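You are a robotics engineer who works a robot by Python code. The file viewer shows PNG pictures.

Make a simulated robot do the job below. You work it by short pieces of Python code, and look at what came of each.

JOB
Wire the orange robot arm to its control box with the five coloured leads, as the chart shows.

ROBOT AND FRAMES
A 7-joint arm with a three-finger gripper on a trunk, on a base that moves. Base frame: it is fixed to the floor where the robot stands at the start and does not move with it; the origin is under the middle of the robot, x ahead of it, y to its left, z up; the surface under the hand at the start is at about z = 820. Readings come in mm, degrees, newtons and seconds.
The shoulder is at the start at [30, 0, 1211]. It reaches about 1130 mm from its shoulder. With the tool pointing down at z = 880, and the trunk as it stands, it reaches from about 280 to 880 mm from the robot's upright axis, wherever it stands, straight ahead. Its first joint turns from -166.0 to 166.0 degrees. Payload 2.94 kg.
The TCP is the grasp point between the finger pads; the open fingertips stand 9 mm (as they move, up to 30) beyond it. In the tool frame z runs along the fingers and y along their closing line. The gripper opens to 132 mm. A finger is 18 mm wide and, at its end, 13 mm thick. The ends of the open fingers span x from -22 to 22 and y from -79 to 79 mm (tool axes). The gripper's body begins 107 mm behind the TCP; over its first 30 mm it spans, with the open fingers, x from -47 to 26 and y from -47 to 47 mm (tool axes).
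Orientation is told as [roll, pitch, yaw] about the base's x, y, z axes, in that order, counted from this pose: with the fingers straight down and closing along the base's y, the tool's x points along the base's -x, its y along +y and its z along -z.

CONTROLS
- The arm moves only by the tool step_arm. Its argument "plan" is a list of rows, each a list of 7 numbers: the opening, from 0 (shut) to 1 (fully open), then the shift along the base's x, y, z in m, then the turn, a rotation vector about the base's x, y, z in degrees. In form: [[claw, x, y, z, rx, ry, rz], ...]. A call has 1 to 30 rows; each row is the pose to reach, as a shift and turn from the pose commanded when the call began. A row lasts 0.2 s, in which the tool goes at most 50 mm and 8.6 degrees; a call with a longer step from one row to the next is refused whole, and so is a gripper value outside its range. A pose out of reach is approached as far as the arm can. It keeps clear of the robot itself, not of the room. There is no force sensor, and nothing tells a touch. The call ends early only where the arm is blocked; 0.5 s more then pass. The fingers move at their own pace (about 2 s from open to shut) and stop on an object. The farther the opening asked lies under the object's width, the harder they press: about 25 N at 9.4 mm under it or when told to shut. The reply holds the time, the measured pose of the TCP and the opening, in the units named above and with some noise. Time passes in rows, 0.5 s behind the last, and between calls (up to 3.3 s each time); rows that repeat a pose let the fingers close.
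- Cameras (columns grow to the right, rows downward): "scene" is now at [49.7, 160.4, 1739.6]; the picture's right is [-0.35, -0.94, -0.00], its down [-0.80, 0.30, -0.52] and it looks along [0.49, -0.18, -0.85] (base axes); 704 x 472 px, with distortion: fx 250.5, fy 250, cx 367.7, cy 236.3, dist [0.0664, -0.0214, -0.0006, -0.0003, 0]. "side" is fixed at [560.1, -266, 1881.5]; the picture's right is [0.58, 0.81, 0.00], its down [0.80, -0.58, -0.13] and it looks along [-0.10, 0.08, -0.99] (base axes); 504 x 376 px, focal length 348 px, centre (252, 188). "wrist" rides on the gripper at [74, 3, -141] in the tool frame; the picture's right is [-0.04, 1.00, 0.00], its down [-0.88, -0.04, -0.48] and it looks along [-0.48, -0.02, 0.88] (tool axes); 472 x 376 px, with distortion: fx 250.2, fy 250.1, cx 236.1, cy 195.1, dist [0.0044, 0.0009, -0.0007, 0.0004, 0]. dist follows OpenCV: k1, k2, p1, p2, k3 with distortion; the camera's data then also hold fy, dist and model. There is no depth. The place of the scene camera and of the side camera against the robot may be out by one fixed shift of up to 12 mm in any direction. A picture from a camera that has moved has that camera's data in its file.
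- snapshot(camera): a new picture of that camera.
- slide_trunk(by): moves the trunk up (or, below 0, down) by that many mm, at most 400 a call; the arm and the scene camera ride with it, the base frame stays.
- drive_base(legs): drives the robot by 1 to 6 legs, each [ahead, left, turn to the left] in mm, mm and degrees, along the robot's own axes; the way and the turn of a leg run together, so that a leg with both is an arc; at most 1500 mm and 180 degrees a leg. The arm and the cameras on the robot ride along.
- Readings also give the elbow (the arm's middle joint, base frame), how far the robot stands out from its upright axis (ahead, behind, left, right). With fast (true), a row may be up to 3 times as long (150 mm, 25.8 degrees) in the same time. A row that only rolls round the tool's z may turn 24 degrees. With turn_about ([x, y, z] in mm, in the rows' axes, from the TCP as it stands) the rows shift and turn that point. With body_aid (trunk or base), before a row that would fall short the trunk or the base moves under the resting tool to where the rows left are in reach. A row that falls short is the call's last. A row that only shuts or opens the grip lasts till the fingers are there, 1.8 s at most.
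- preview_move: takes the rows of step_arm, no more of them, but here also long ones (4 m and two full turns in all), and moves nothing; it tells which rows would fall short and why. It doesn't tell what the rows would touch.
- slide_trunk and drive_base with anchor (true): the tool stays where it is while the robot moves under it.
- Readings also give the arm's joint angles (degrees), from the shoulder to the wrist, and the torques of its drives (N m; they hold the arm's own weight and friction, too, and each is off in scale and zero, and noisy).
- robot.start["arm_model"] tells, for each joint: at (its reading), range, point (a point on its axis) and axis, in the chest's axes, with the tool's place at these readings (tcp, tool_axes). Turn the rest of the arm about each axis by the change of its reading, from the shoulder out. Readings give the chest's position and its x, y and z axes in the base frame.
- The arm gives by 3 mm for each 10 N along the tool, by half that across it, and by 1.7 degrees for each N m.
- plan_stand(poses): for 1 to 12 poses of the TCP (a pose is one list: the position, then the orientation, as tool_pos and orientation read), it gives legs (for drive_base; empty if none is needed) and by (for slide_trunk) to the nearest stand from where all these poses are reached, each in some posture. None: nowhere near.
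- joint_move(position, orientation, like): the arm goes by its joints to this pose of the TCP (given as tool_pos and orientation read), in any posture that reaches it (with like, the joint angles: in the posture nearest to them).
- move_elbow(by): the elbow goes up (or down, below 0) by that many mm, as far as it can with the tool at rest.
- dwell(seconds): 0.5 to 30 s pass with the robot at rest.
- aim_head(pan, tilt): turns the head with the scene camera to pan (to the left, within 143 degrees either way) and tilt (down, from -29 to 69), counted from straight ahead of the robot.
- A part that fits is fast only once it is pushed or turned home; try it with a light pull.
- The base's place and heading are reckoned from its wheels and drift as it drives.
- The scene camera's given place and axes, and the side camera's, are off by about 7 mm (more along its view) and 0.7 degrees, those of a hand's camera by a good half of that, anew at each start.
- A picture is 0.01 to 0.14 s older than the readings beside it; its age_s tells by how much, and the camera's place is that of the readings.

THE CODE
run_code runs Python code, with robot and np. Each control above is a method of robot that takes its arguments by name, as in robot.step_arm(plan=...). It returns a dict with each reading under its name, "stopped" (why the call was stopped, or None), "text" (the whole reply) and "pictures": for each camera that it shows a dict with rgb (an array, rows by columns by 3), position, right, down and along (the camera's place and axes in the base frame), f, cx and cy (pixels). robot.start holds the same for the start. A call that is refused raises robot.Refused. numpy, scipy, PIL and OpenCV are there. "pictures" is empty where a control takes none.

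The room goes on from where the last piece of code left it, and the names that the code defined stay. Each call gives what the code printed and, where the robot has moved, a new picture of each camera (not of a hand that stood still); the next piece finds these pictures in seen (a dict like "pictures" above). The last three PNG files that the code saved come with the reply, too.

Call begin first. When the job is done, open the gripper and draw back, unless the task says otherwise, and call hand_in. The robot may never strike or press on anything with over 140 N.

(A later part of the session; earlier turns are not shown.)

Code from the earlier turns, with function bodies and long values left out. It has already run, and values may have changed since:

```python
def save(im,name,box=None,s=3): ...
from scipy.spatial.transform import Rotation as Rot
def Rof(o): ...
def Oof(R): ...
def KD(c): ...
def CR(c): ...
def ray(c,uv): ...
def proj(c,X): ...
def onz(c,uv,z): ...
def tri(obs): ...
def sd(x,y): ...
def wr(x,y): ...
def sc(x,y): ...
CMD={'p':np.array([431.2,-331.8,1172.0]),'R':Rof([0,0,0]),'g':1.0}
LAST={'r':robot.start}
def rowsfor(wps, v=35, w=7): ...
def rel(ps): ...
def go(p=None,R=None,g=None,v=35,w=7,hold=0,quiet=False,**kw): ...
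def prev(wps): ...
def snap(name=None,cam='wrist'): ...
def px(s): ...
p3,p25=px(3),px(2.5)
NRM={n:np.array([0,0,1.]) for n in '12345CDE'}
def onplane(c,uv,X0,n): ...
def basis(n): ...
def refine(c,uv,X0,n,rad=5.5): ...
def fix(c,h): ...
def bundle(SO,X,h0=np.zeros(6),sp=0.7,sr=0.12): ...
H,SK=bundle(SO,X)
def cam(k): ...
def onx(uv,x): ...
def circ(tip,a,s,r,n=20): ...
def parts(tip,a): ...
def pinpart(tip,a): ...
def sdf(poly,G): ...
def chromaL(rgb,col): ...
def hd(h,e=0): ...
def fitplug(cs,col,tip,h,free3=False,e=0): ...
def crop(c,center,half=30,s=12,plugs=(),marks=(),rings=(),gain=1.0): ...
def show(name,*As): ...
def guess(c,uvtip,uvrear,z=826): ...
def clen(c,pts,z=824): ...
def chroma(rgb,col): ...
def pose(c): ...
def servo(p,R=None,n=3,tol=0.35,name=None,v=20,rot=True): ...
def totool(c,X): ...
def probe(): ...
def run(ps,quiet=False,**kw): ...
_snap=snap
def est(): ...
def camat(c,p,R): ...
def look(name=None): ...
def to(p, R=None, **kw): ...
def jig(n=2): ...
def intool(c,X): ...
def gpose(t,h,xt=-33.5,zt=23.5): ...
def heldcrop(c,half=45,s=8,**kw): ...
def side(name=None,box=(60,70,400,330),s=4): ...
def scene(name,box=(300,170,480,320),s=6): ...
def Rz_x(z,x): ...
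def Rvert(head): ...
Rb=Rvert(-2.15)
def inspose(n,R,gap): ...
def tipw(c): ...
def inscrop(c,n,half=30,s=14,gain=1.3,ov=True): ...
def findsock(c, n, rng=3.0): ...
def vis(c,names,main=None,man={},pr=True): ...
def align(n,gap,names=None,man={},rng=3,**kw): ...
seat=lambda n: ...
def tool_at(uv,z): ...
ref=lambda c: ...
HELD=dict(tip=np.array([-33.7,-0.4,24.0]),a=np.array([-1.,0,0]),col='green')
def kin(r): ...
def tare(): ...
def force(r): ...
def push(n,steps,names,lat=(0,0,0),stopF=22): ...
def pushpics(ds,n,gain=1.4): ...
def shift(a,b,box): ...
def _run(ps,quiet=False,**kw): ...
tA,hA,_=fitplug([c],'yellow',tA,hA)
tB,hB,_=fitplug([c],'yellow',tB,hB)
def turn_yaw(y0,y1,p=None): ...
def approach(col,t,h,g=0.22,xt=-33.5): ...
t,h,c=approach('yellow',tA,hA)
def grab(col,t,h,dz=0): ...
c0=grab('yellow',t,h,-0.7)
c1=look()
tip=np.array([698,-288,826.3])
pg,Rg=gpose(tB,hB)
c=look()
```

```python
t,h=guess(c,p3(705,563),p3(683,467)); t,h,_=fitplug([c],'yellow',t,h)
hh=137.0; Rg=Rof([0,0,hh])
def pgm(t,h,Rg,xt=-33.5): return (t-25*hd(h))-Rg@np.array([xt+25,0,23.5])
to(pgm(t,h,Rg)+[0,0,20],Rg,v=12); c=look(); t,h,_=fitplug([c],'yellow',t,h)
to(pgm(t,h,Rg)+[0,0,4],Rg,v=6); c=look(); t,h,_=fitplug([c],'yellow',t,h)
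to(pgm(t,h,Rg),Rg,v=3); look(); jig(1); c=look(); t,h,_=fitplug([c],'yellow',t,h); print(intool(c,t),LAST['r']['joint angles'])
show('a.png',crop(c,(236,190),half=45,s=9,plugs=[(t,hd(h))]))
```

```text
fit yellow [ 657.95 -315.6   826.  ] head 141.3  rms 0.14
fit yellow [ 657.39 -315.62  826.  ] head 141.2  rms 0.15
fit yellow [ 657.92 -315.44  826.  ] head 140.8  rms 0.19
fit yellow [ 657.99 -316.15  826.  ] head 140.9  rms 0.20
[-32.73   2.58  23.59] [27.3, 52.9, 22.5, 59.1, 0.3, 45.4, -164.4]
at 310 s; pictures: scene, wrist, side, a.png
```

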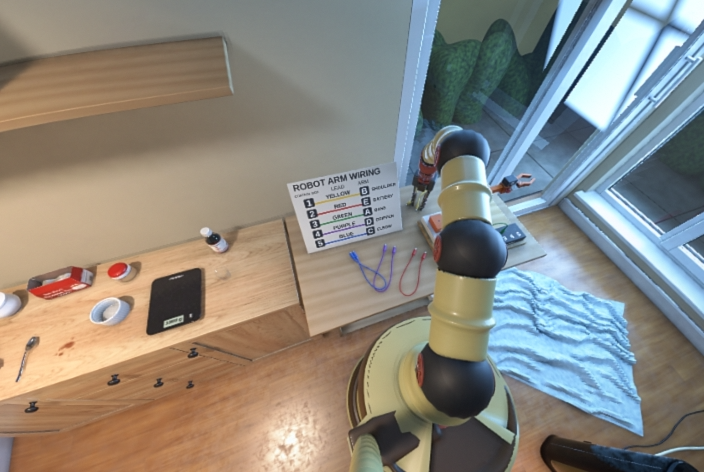

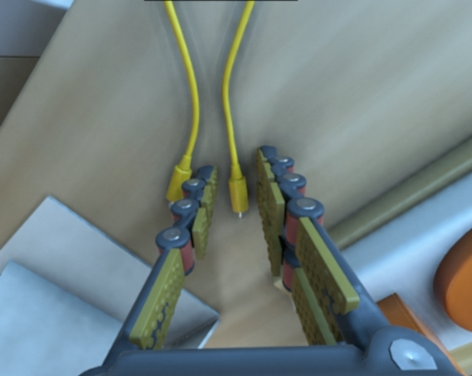

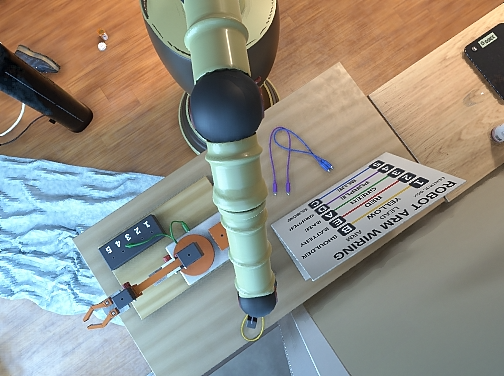

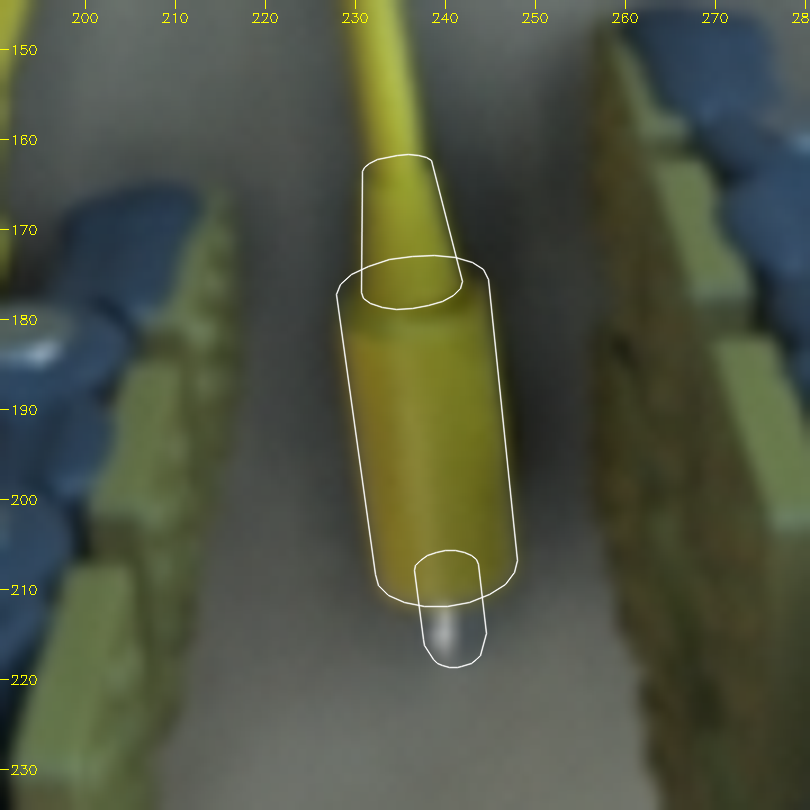

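```python
Rg=Rof([0,0,140.3]); to(pgm(t,h,Rg,-34.2),Rg,v=3); c=look(); t,h,_=fitplug([c],'yellow',t,h); print(intool(c,t))
c0=grab('yellow',t,h)
go(CMD['p']+[0,0,50],Rof([0,0,105]),v=10,hold=2); c1=look()
show('a.png',heldcrop(c0,half=60,s=6),heldcrop(c1,half=60,s=6))
```

```text
fit yellow [ 657.95 -316.27  826.  ] head 141.4  rms 0.20
[-33.97   0.29  23.82]
t 312.4 pos [684.6, -338.0, 848.5] gap 11.4 err [-1.76  1.4   1.81] [ 0.14  0.01 -0.2 ] J [27.5, 53.1, 22.5, 58.9, 0.3, 45.2, -167.8]
held [-33.99  -0.2   23.05]
t 314.4 pos [683.8, -336.5, 898.9] gap 11.4 err [-2.56  2.9   2.21] [0.07 0.12 0.  ] J [27.3, 48.6, 21.8, 61.2, 0.1, 48.2, -132.4]
at 314 s; pictures: scene, wrist, side, a.png
```

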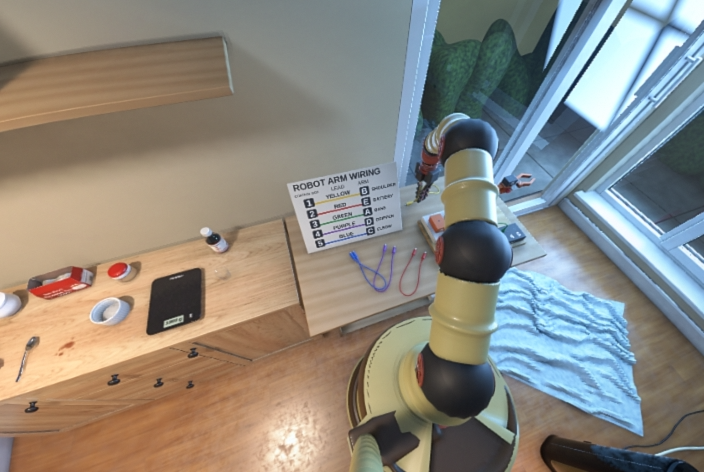

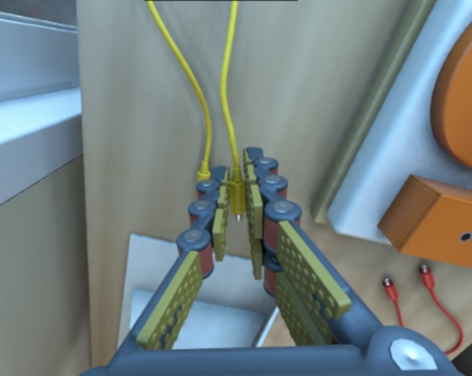

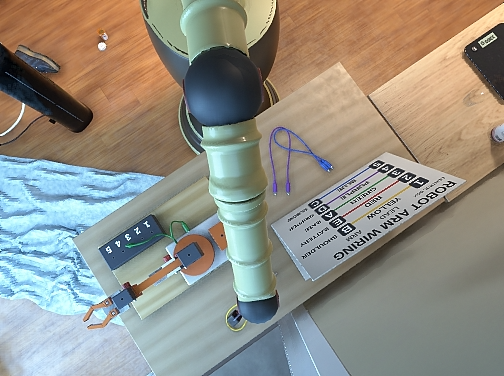

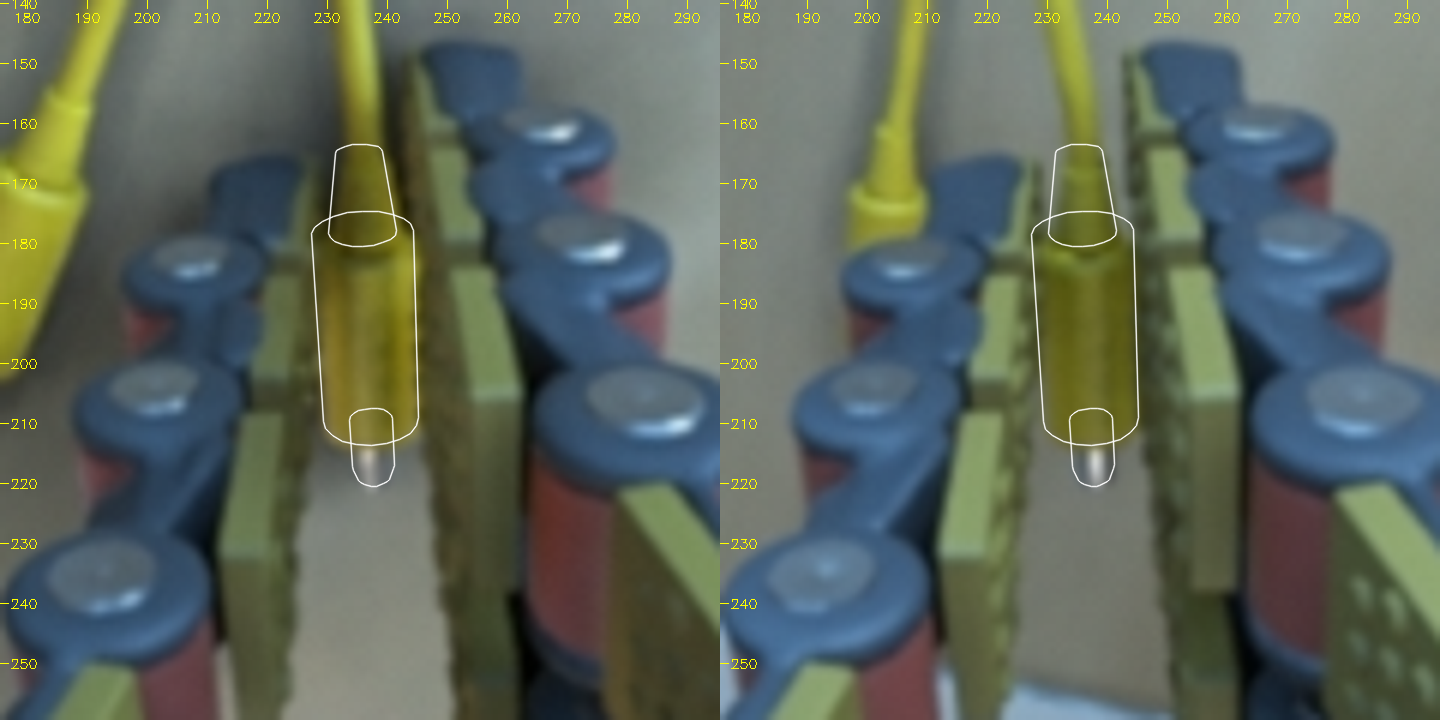

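```python
HELD['tip']=np.array([-34.3,-0.2,23.4])
go([680,-350,1150],v=15,quiet=True); go([660,-350,1290],v=15,hold=3,quiet=True)
turn_yaw(105,-90,[480,-270,1300]); go([380,-240,1300],v=15,hold=10); c=look()
sc_=scene('a.png',(320,130,520,320),5); sd_=side('b.png',(120,80,340,260),5); save(c,'c.png',None,2)
```

```text
t 333.9 pos [377.9, -236.3, 1301.6] gap 11.4 err [-2.1  3.7  1.6] [0.1 0.1 0.2] J [34.5, -12.7, 18.6, 103.4, 0.2, 70.8, 55.2]
at 334 s; pictures: scene, wrist, side, a.png, b.png, c.png
```

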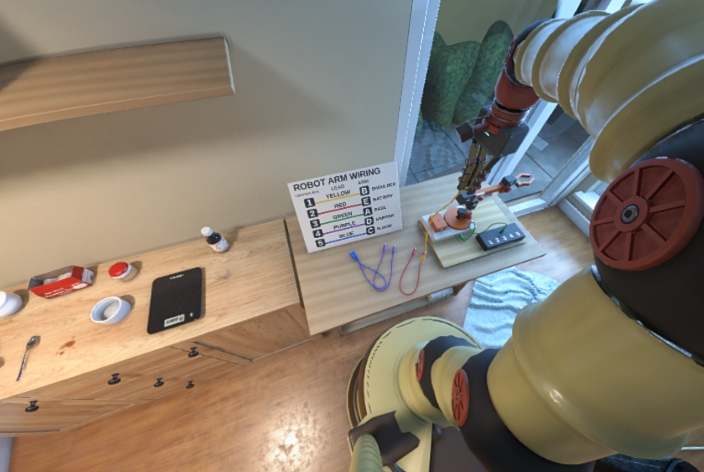

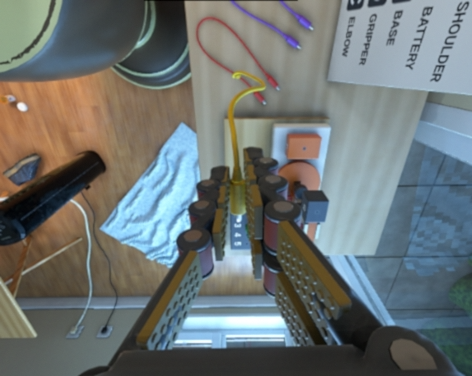

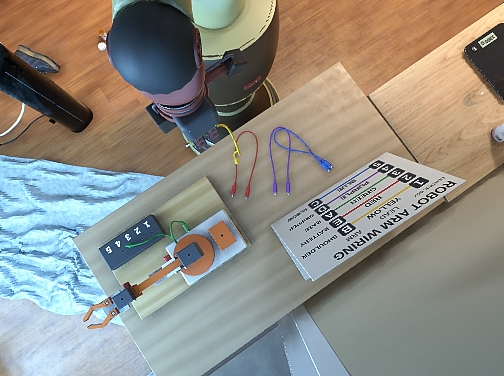

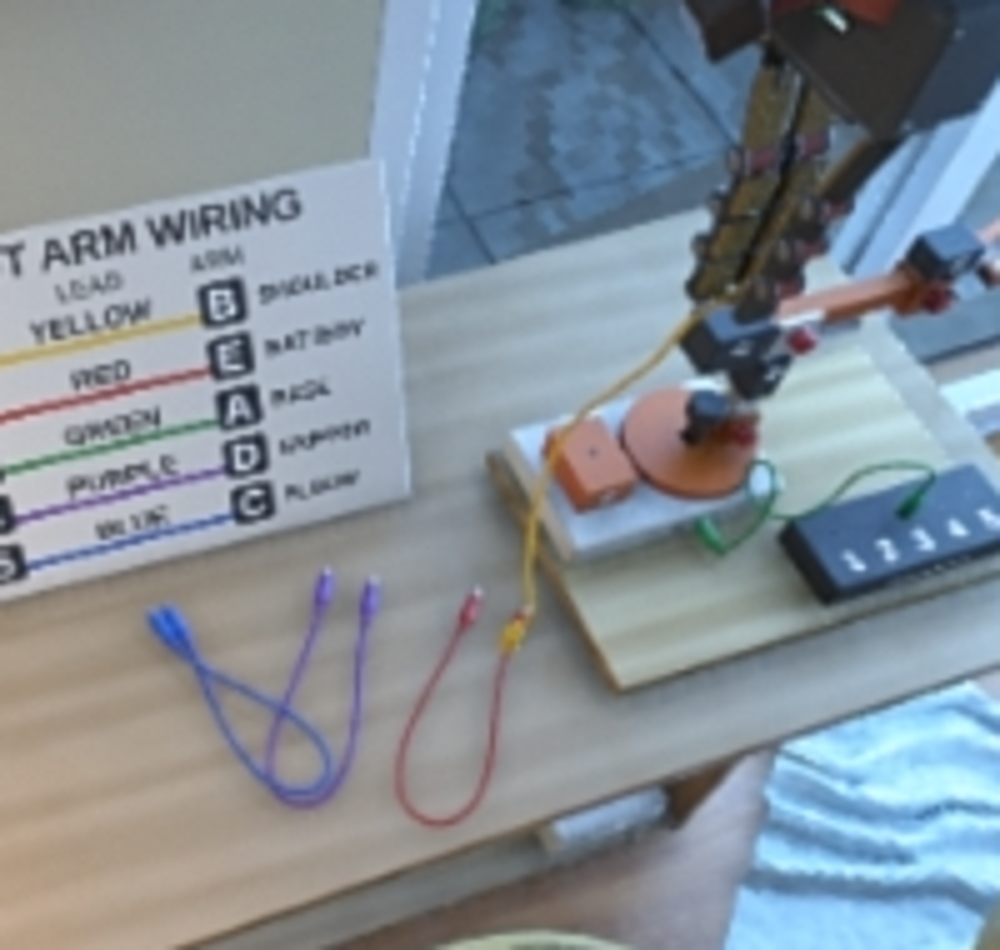

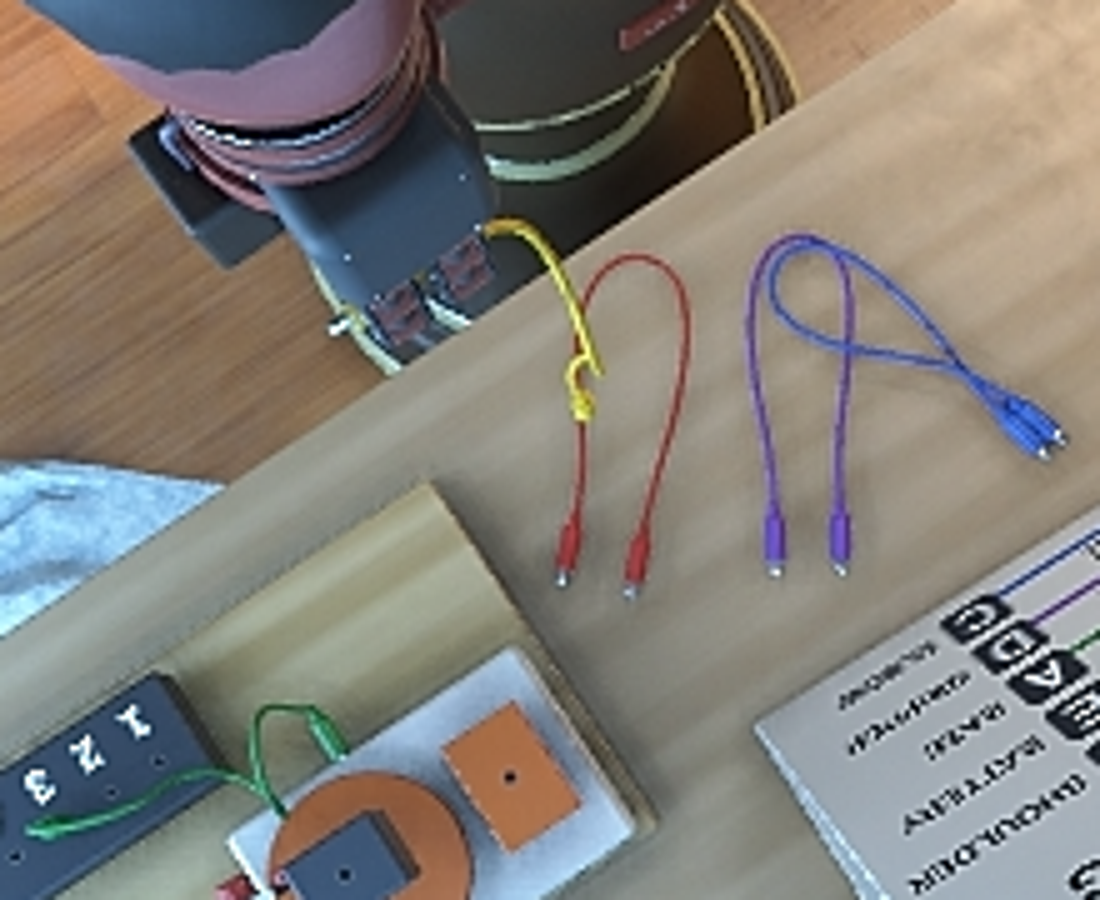

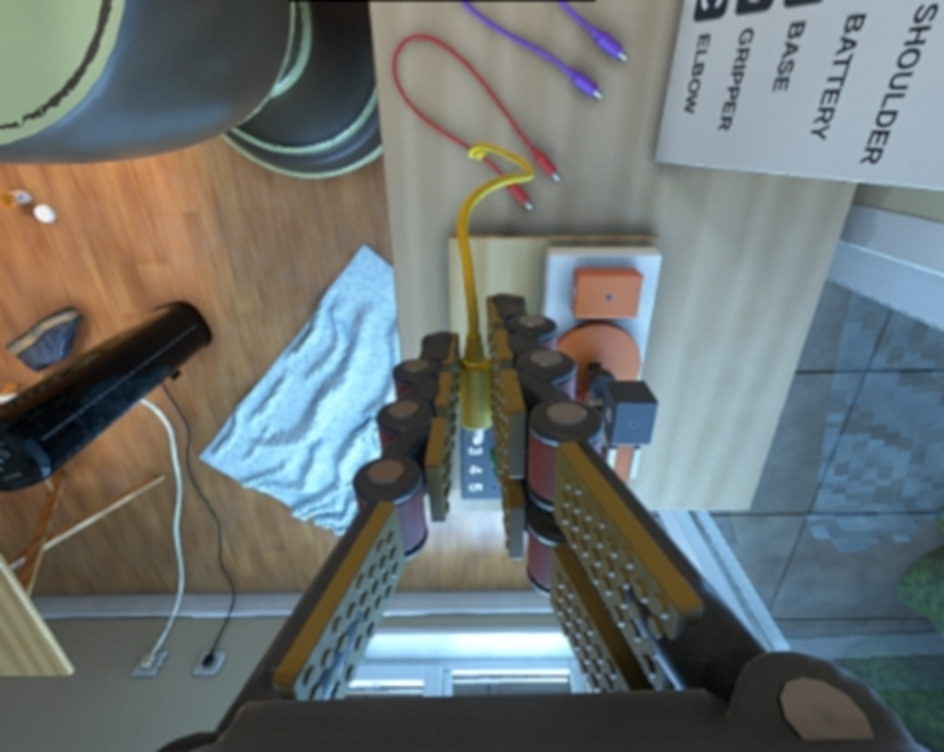

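```python
print(tri([(c,(238,77)),(sc_,(422.3,257.5))]),tri([(sd_,(236,161)),(sc_,(422.3,257.5))]))
go([340,-248,1300],v=8,quiet=True); go([340,-248,1235],v=8,hold=4,quiet=True)
go([345,-300,1200],v=10,quiet=True); go([355,-370,1155],v=10,quiet=True); go([370,-440,1090],v=10,hold=2); side('a.png',(120,80,340,260),5); scene('b.png',(370,170,540,310),6)
```

```text
(array([ 385.33, -190.98,  886.67]), array([2.13, 2.13])) (array([ 372.46, -180.91,  916.49]), array([4.45, 4.45]))
t 346.7 pos [369.7, -438.8, 1092.5] gap 11.4 err [-0.3  1.2  2.5] [0.1 0.1 0.2] J [52.4, 10.3, 28.0, 92.6, 0.2, 49.1, 37.2]
at 347 s; pictures: scene, wrist, side, a.png, b.png
```

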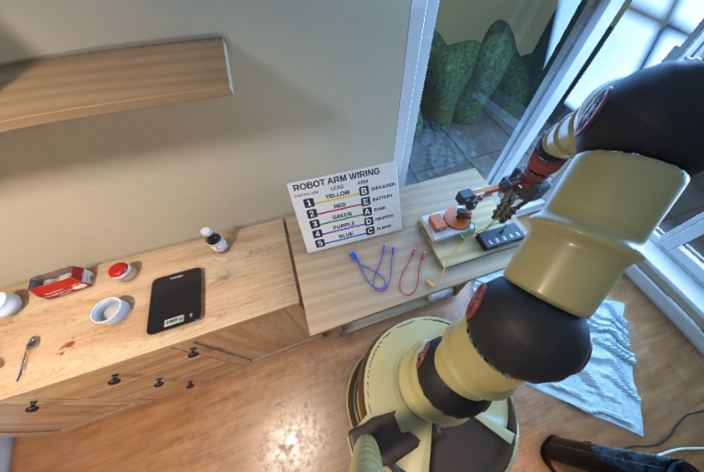

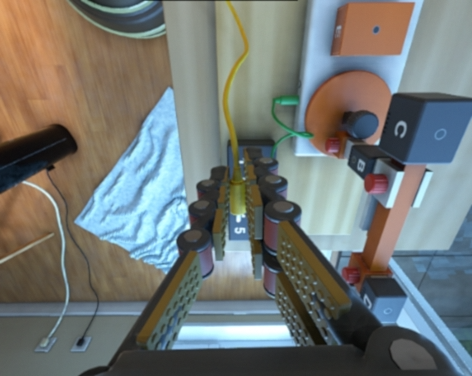

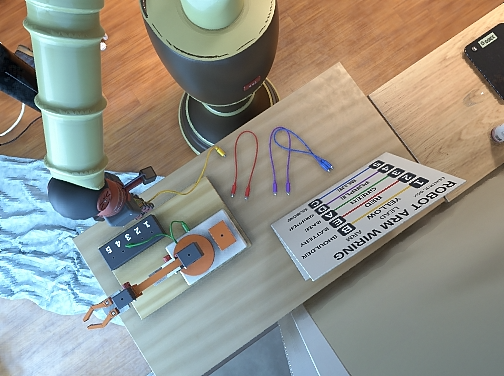

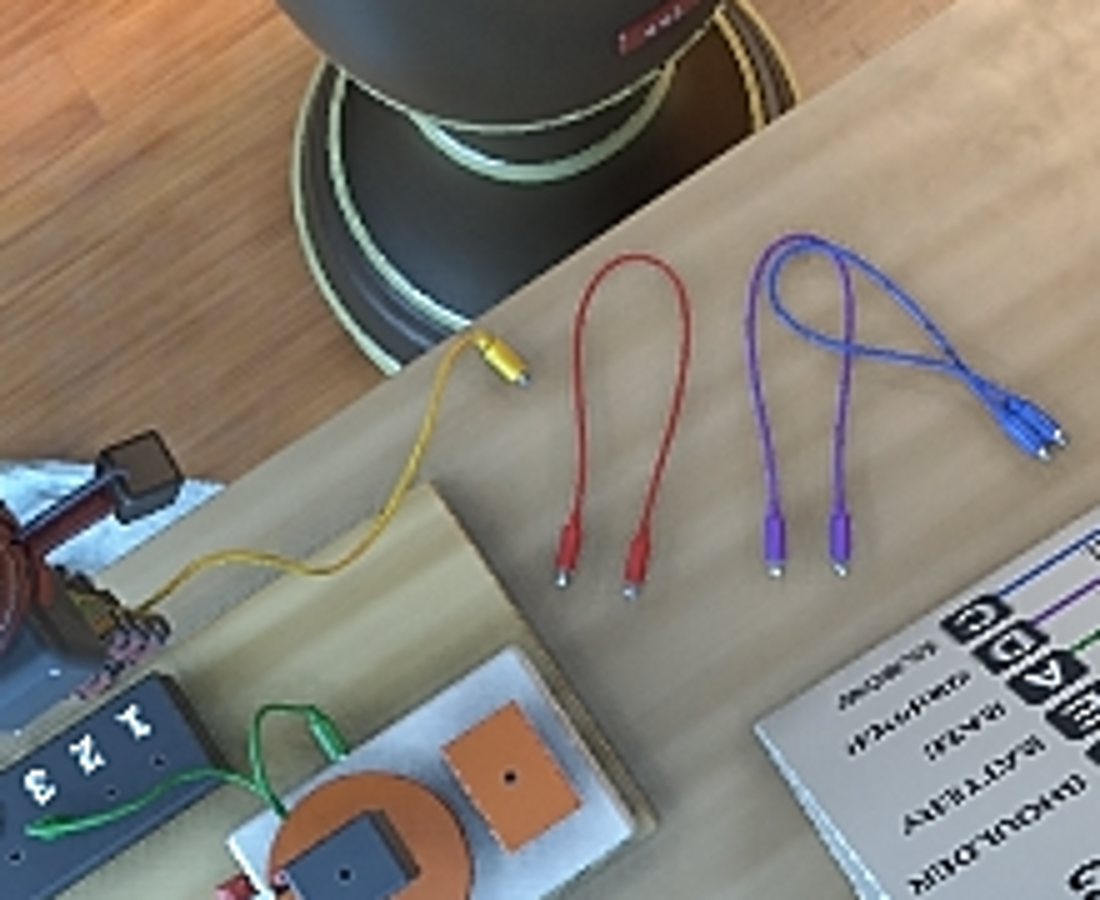

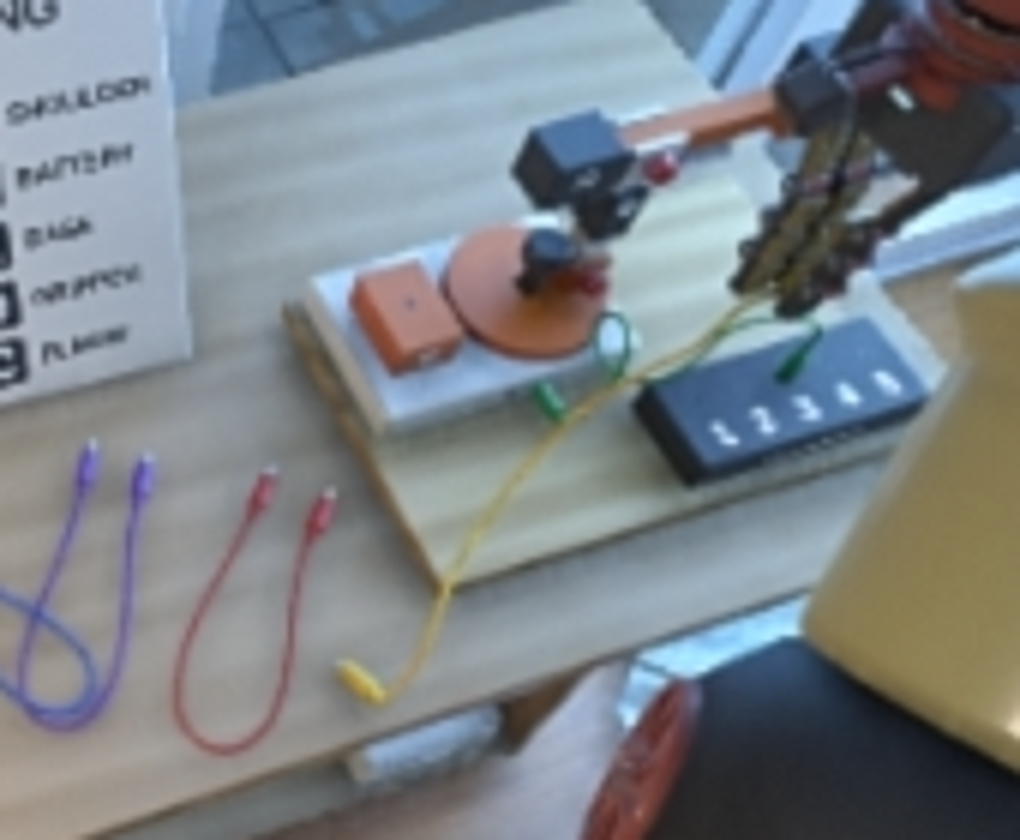

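```python
go([425,-500,1080],v=8,hold=2,quiet=True); side('a.png',(120,80,340,260),4)
go([430,-525,1075],v=6,hold=2,quiet=True); side('b.png',(120,80,340,260),4); scene('c.png',(370,170,540,310),5)
```

```text
at 351 s; pictures: scene, wrist, side, a.png, b.png, c.png
```

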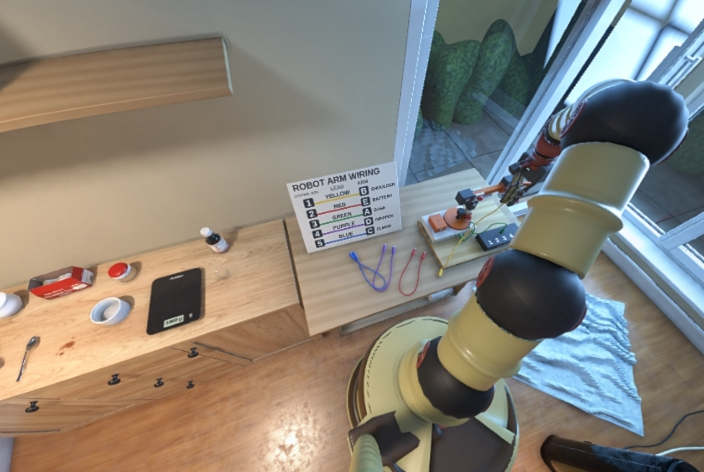

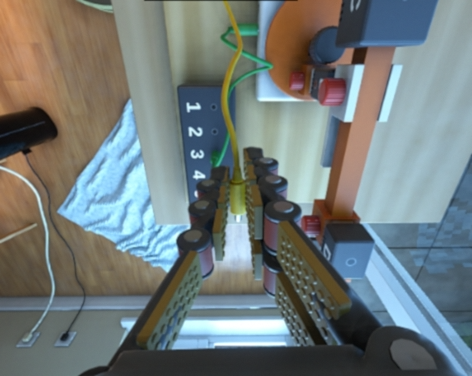

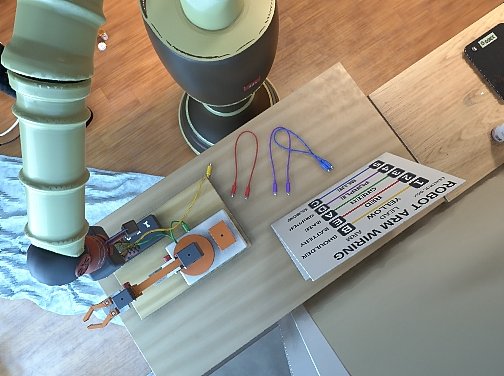

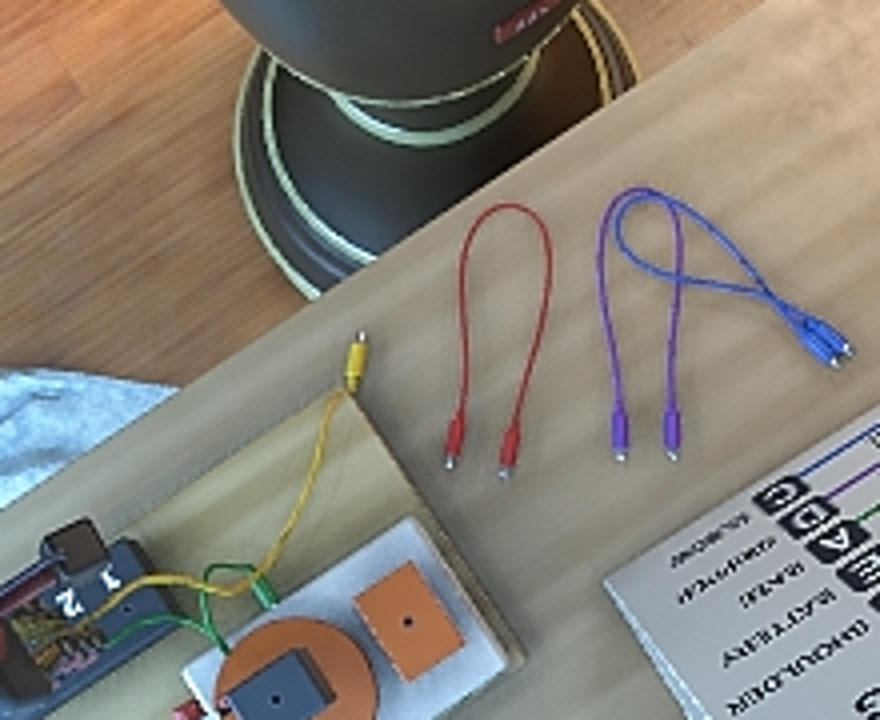

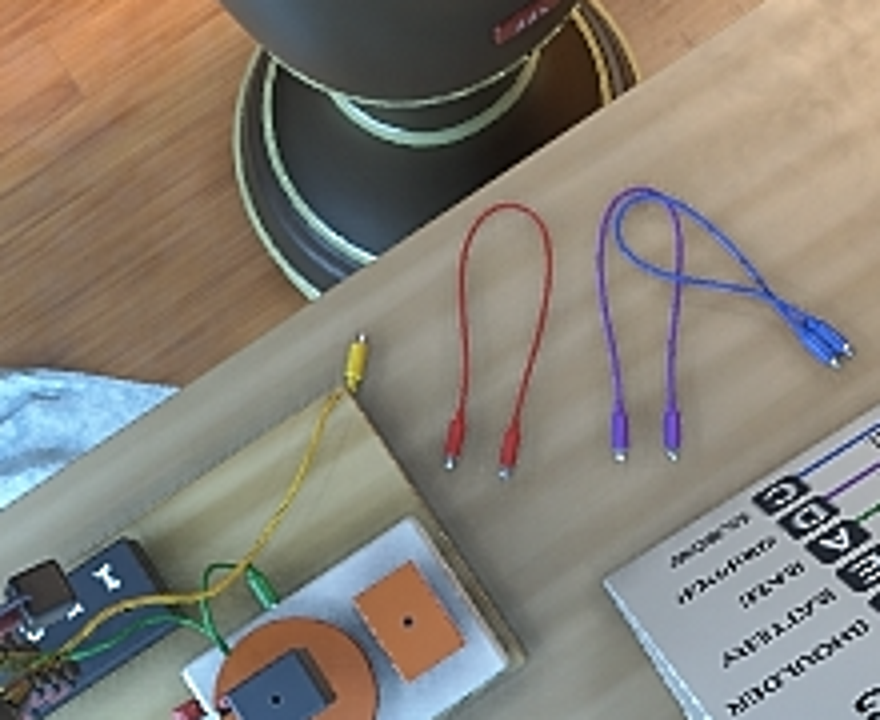

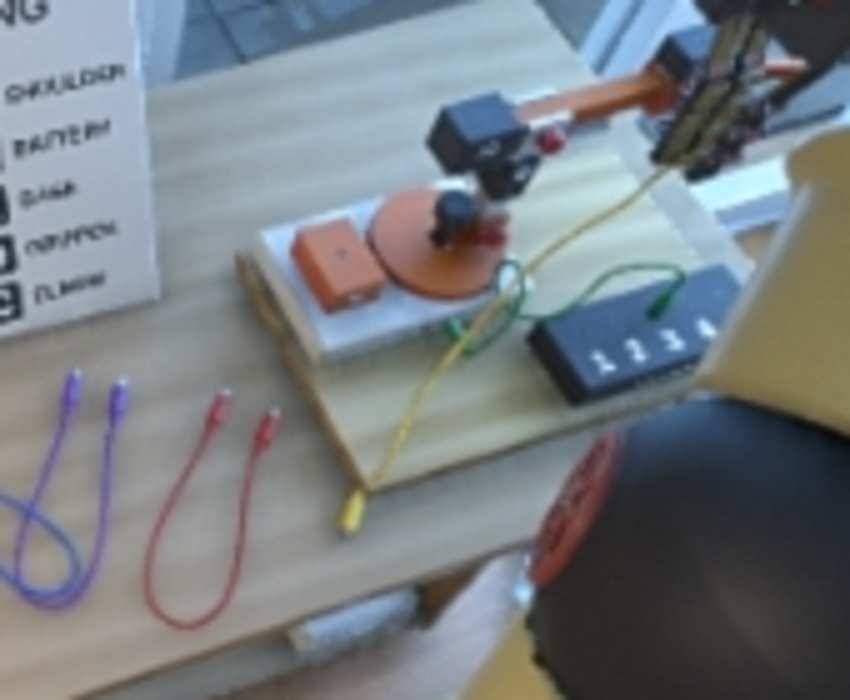

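```python
p1=inspose('1',Rb,15)
go([385,-500,1060],v=12,quiet=True); go([p1[0],p1[1],1000],Rb,v=12,w=6,hold=2); side('b.png',(100,120,300,280),5); look()
to(inspose('1',Rb,45),Rb,v=12); c=look(); side('c.png',(100,120,300,280),5); save(c,'a.png',None,3)
```

```text
t 357.0 pos [375.2, -498.1, 1000.9] gap 11.4 err [-0.4   1.57  0.9 ] [ 0.31  0.39 -0.05] J [81.3, 37.9, 43.5, 86.8, 100.5, 87.6, 11.7]
at 358 s; pictures: scene, wrist, side, b.png, c.png, a.png
```

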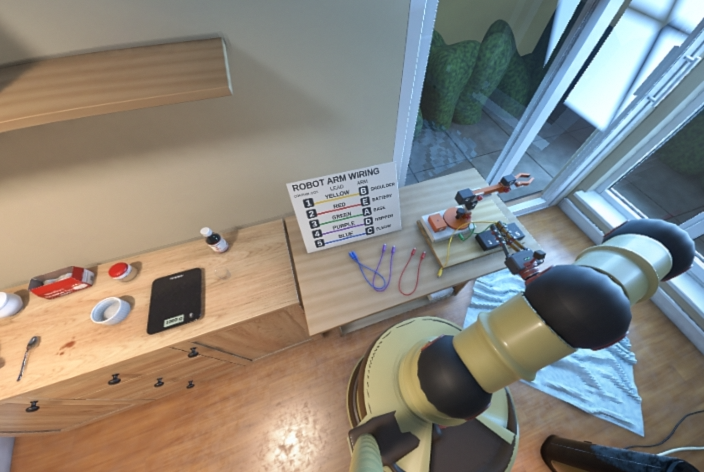

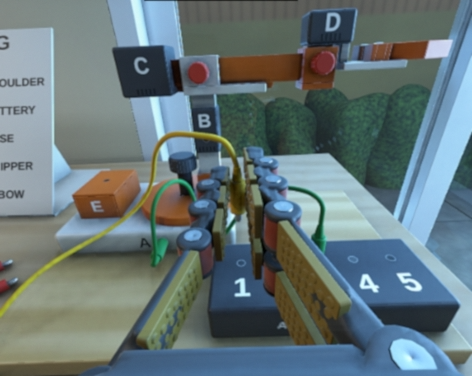

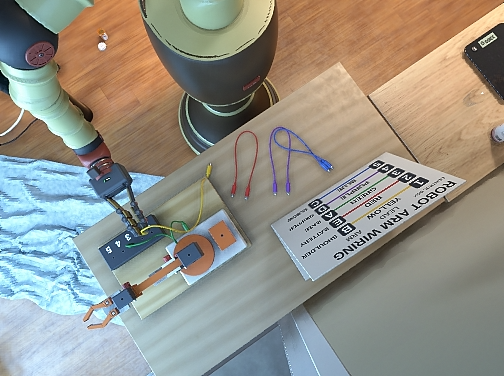

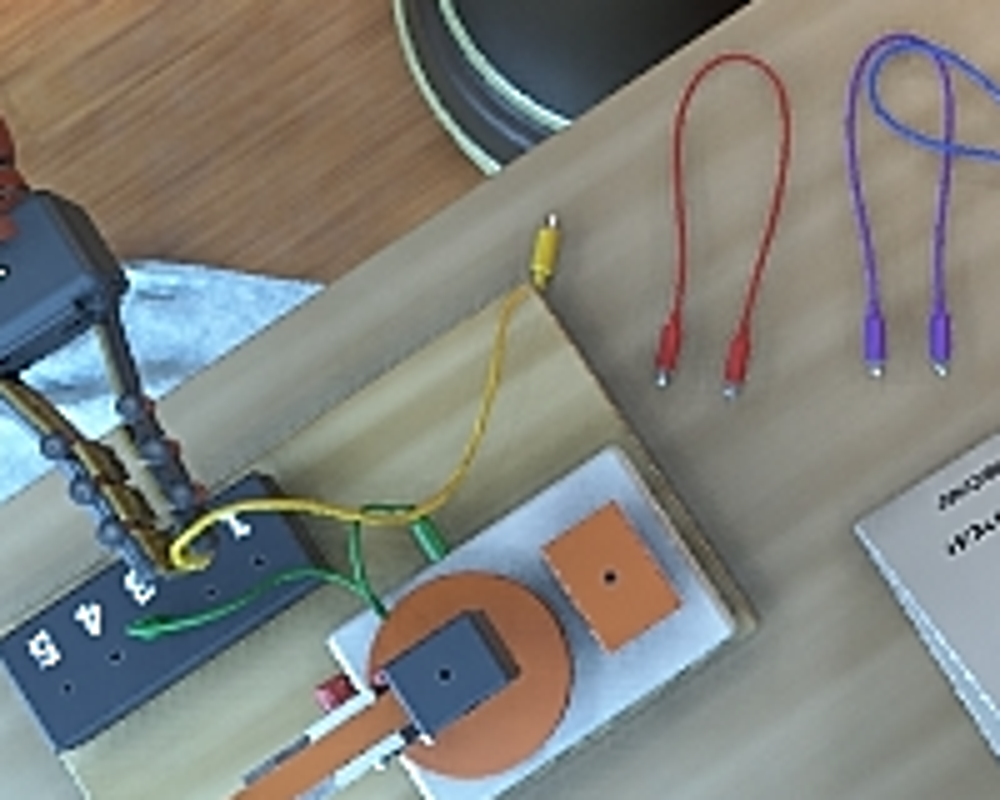

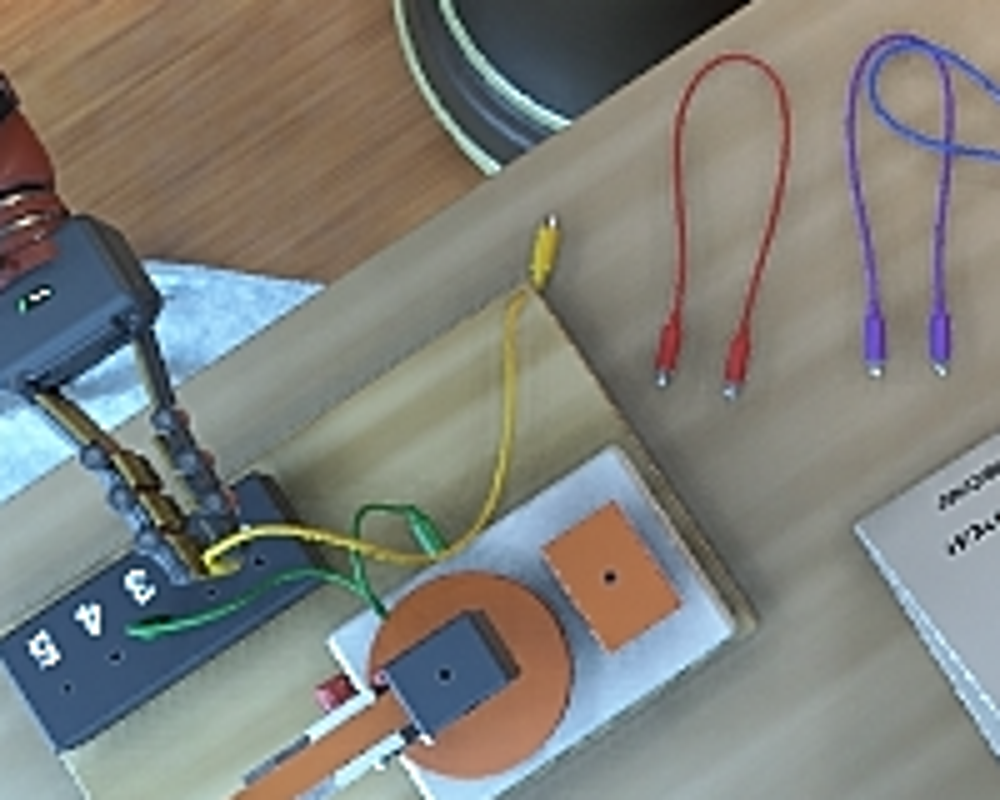

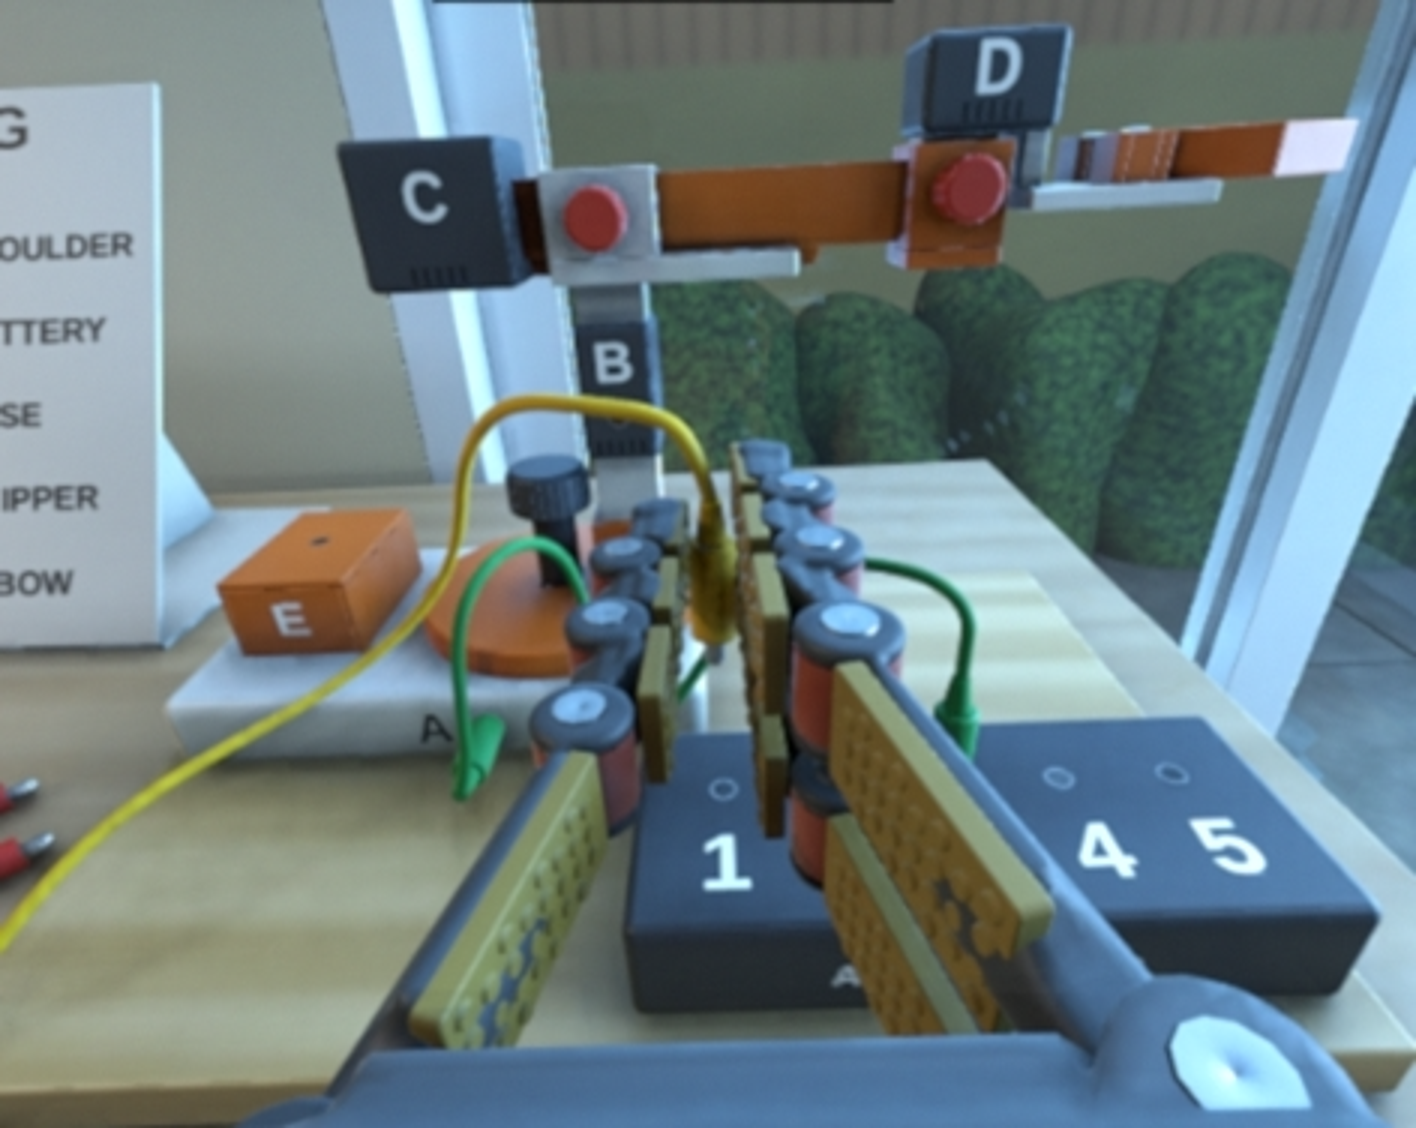

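```python
to(inspose('1',Rb,18),Rb,v=8); look(); align('1',10,['1','4','5','E']); c=look(); d=vis(c,['1','4','5','E'],'1'); print(tipw(d)-SK['1'])
show('a.png',inscrop(d,'1',half=24,s=15),inscrop(d,'1',half=24,s=15,ov=False))
```

```text
sock 1 [239.53 235.46] pred [239.07 237.38] q 0.88
  sock 4 [358.2  231.25] pred [357.61 233.02] q 0.89
  sock 5 [398.38 229.64] pred [397.83 231.74] q 0.90
  sock E [ 99.88 158.24] pred [ 99.56 159.57] q 0.89
  corr [-0.68  0.42 -1.28  0.03  0.06  0.02]
tip-sock [-1.69  0.79 16.53] move [ 1.69 -0.79 -6.53]
  sock 1 [238.83 230.22] pred [237.9  231.39] q 0.89
  sock 4 [359.77 225.86] pred [358.95 226.9 ] q 0.87
  sock 5 [400.61 224.37] pred [400.02 225.57] q 0.89
  sock E [ 97.57 153.53] pred [ 96.57 154.27] q 0.88
  corr [-0.66  0.74 -0.55  0.02  0.03  0.04]
[-0.53  0.38 10.35]
at 361 s; pictures: scene, wrist, side, a.png
```

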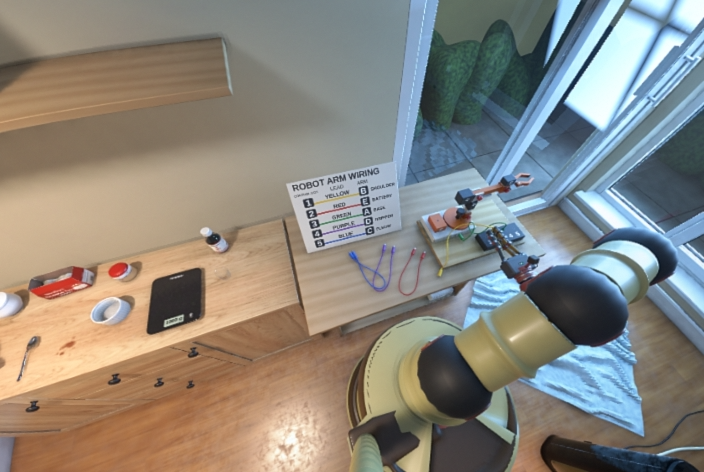

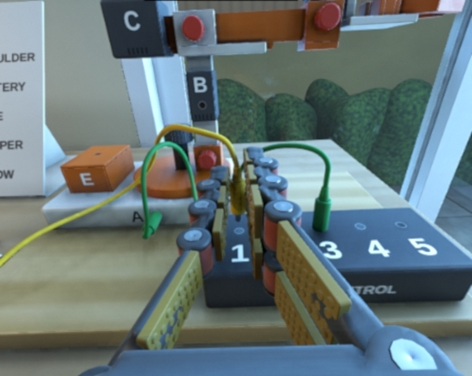

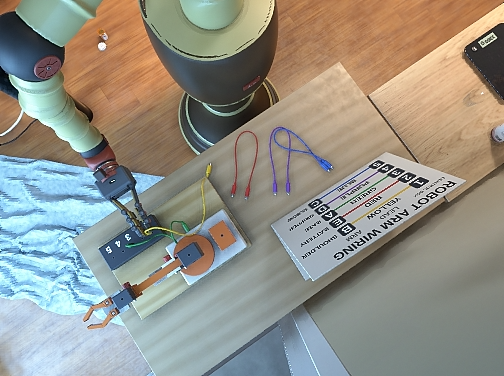

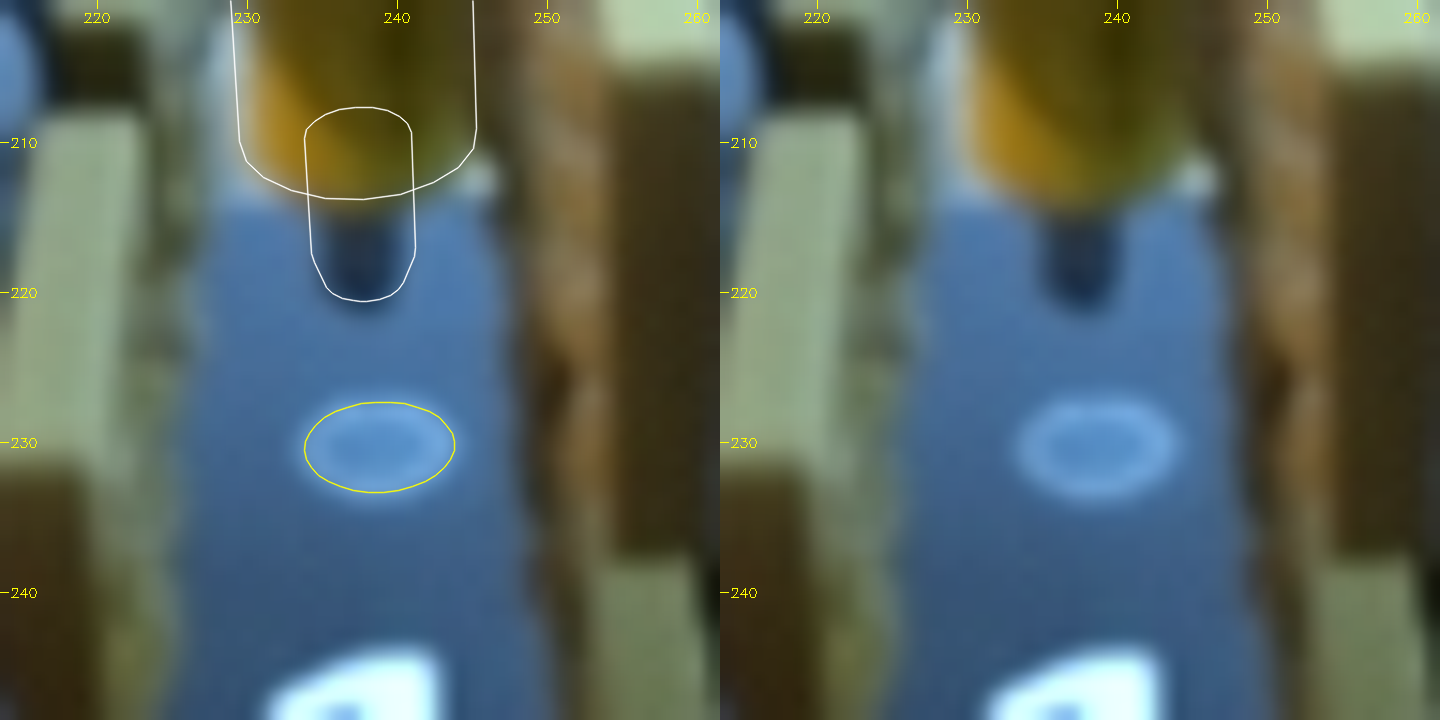

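```python
HELD['tip']=np.array([-35.1,-0.25,23.0])
def look1():
    c=_snap(); p,R=pose(c); r=LAST['r']; R2=Rof(r['orientation'])
    return camat(c,(p+np.array(r['tool_pos']))/2,Rot.from_matrix([R,R2]).mean().as_matrix())
def push(n,steps,names,lat=(0,0,0),stopF=18):
    out=[]
    for i,s in enumerate(steps):
        r=go(CMD['p']-NRM[n]*s+(np.array(lat) if i==0 else 0),v=2,hold=2,quiet=True)
        d=vis(look1(),names,pr=False); e=tipw(d)-SK[n]; F=force(r); fa=-F@NRM[n]
        print('step %.1f depth %.2f'%(s,-e@NRM[n]),'lat',e-NRM[n]*(e@NRM[n]),'Fax %.1f'%fa,'F',F,'gap',r['finger_gap'])
        out.append(d)
        if fa>stopF and s>0: print('force limit'); break
    return out
LM=['4','5','E','B']
align('1',4,['1']+LM); c=look(); d=vis(c,LM,pr=False); e=tipw(d)-SK['1']; print(e)
tare(); ds=push('1',[2,3,3],LM,lat=(-e[0],-e[1],0),stopF=10); pushpics(ds,'1')
```

```text
sock 1 [238.85 230.22] pred [237.9  231.39] q 0.90
  sock 4 [359.76 225.86] pred [358.95 226.9 ] q 0.87
  sock 5 [400.59 224.37] pred [400.02 225.57] q 0.89
  sock E [ 97.51 153.55] pred [ 96.57 154.27] q 0.87
  sock B [201.86 104.76] pred [201.37 105.41] q 0.99
  corr [-0.66  0.75 -0.54  0.03  0.03  0.01]
tip-sock [-0.92  0.45  9.56] move [ 0.92 -0.45 -5.56]
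[ 0.66 -0.82  3.98]
step 2.0 depth -2.68 lat [0.09 0.11 0.  ] Fax 0.3 F [-0.33 -0.07 -0.33] gap 11.4
step 3.0 depth -0.32 lat [1.05 0.53 0.  ] Fax 0.2 F [-0.73  0.18 -0.24] gap 11.4
step 3.0 depth 2.54 lat [ 0.41 -0.21  0.  ] Fax 4.0 F [ 0.34  0.12 -3.99] gap 11.4
at 365 s; pictures: scene, wrist, side, a.png
```

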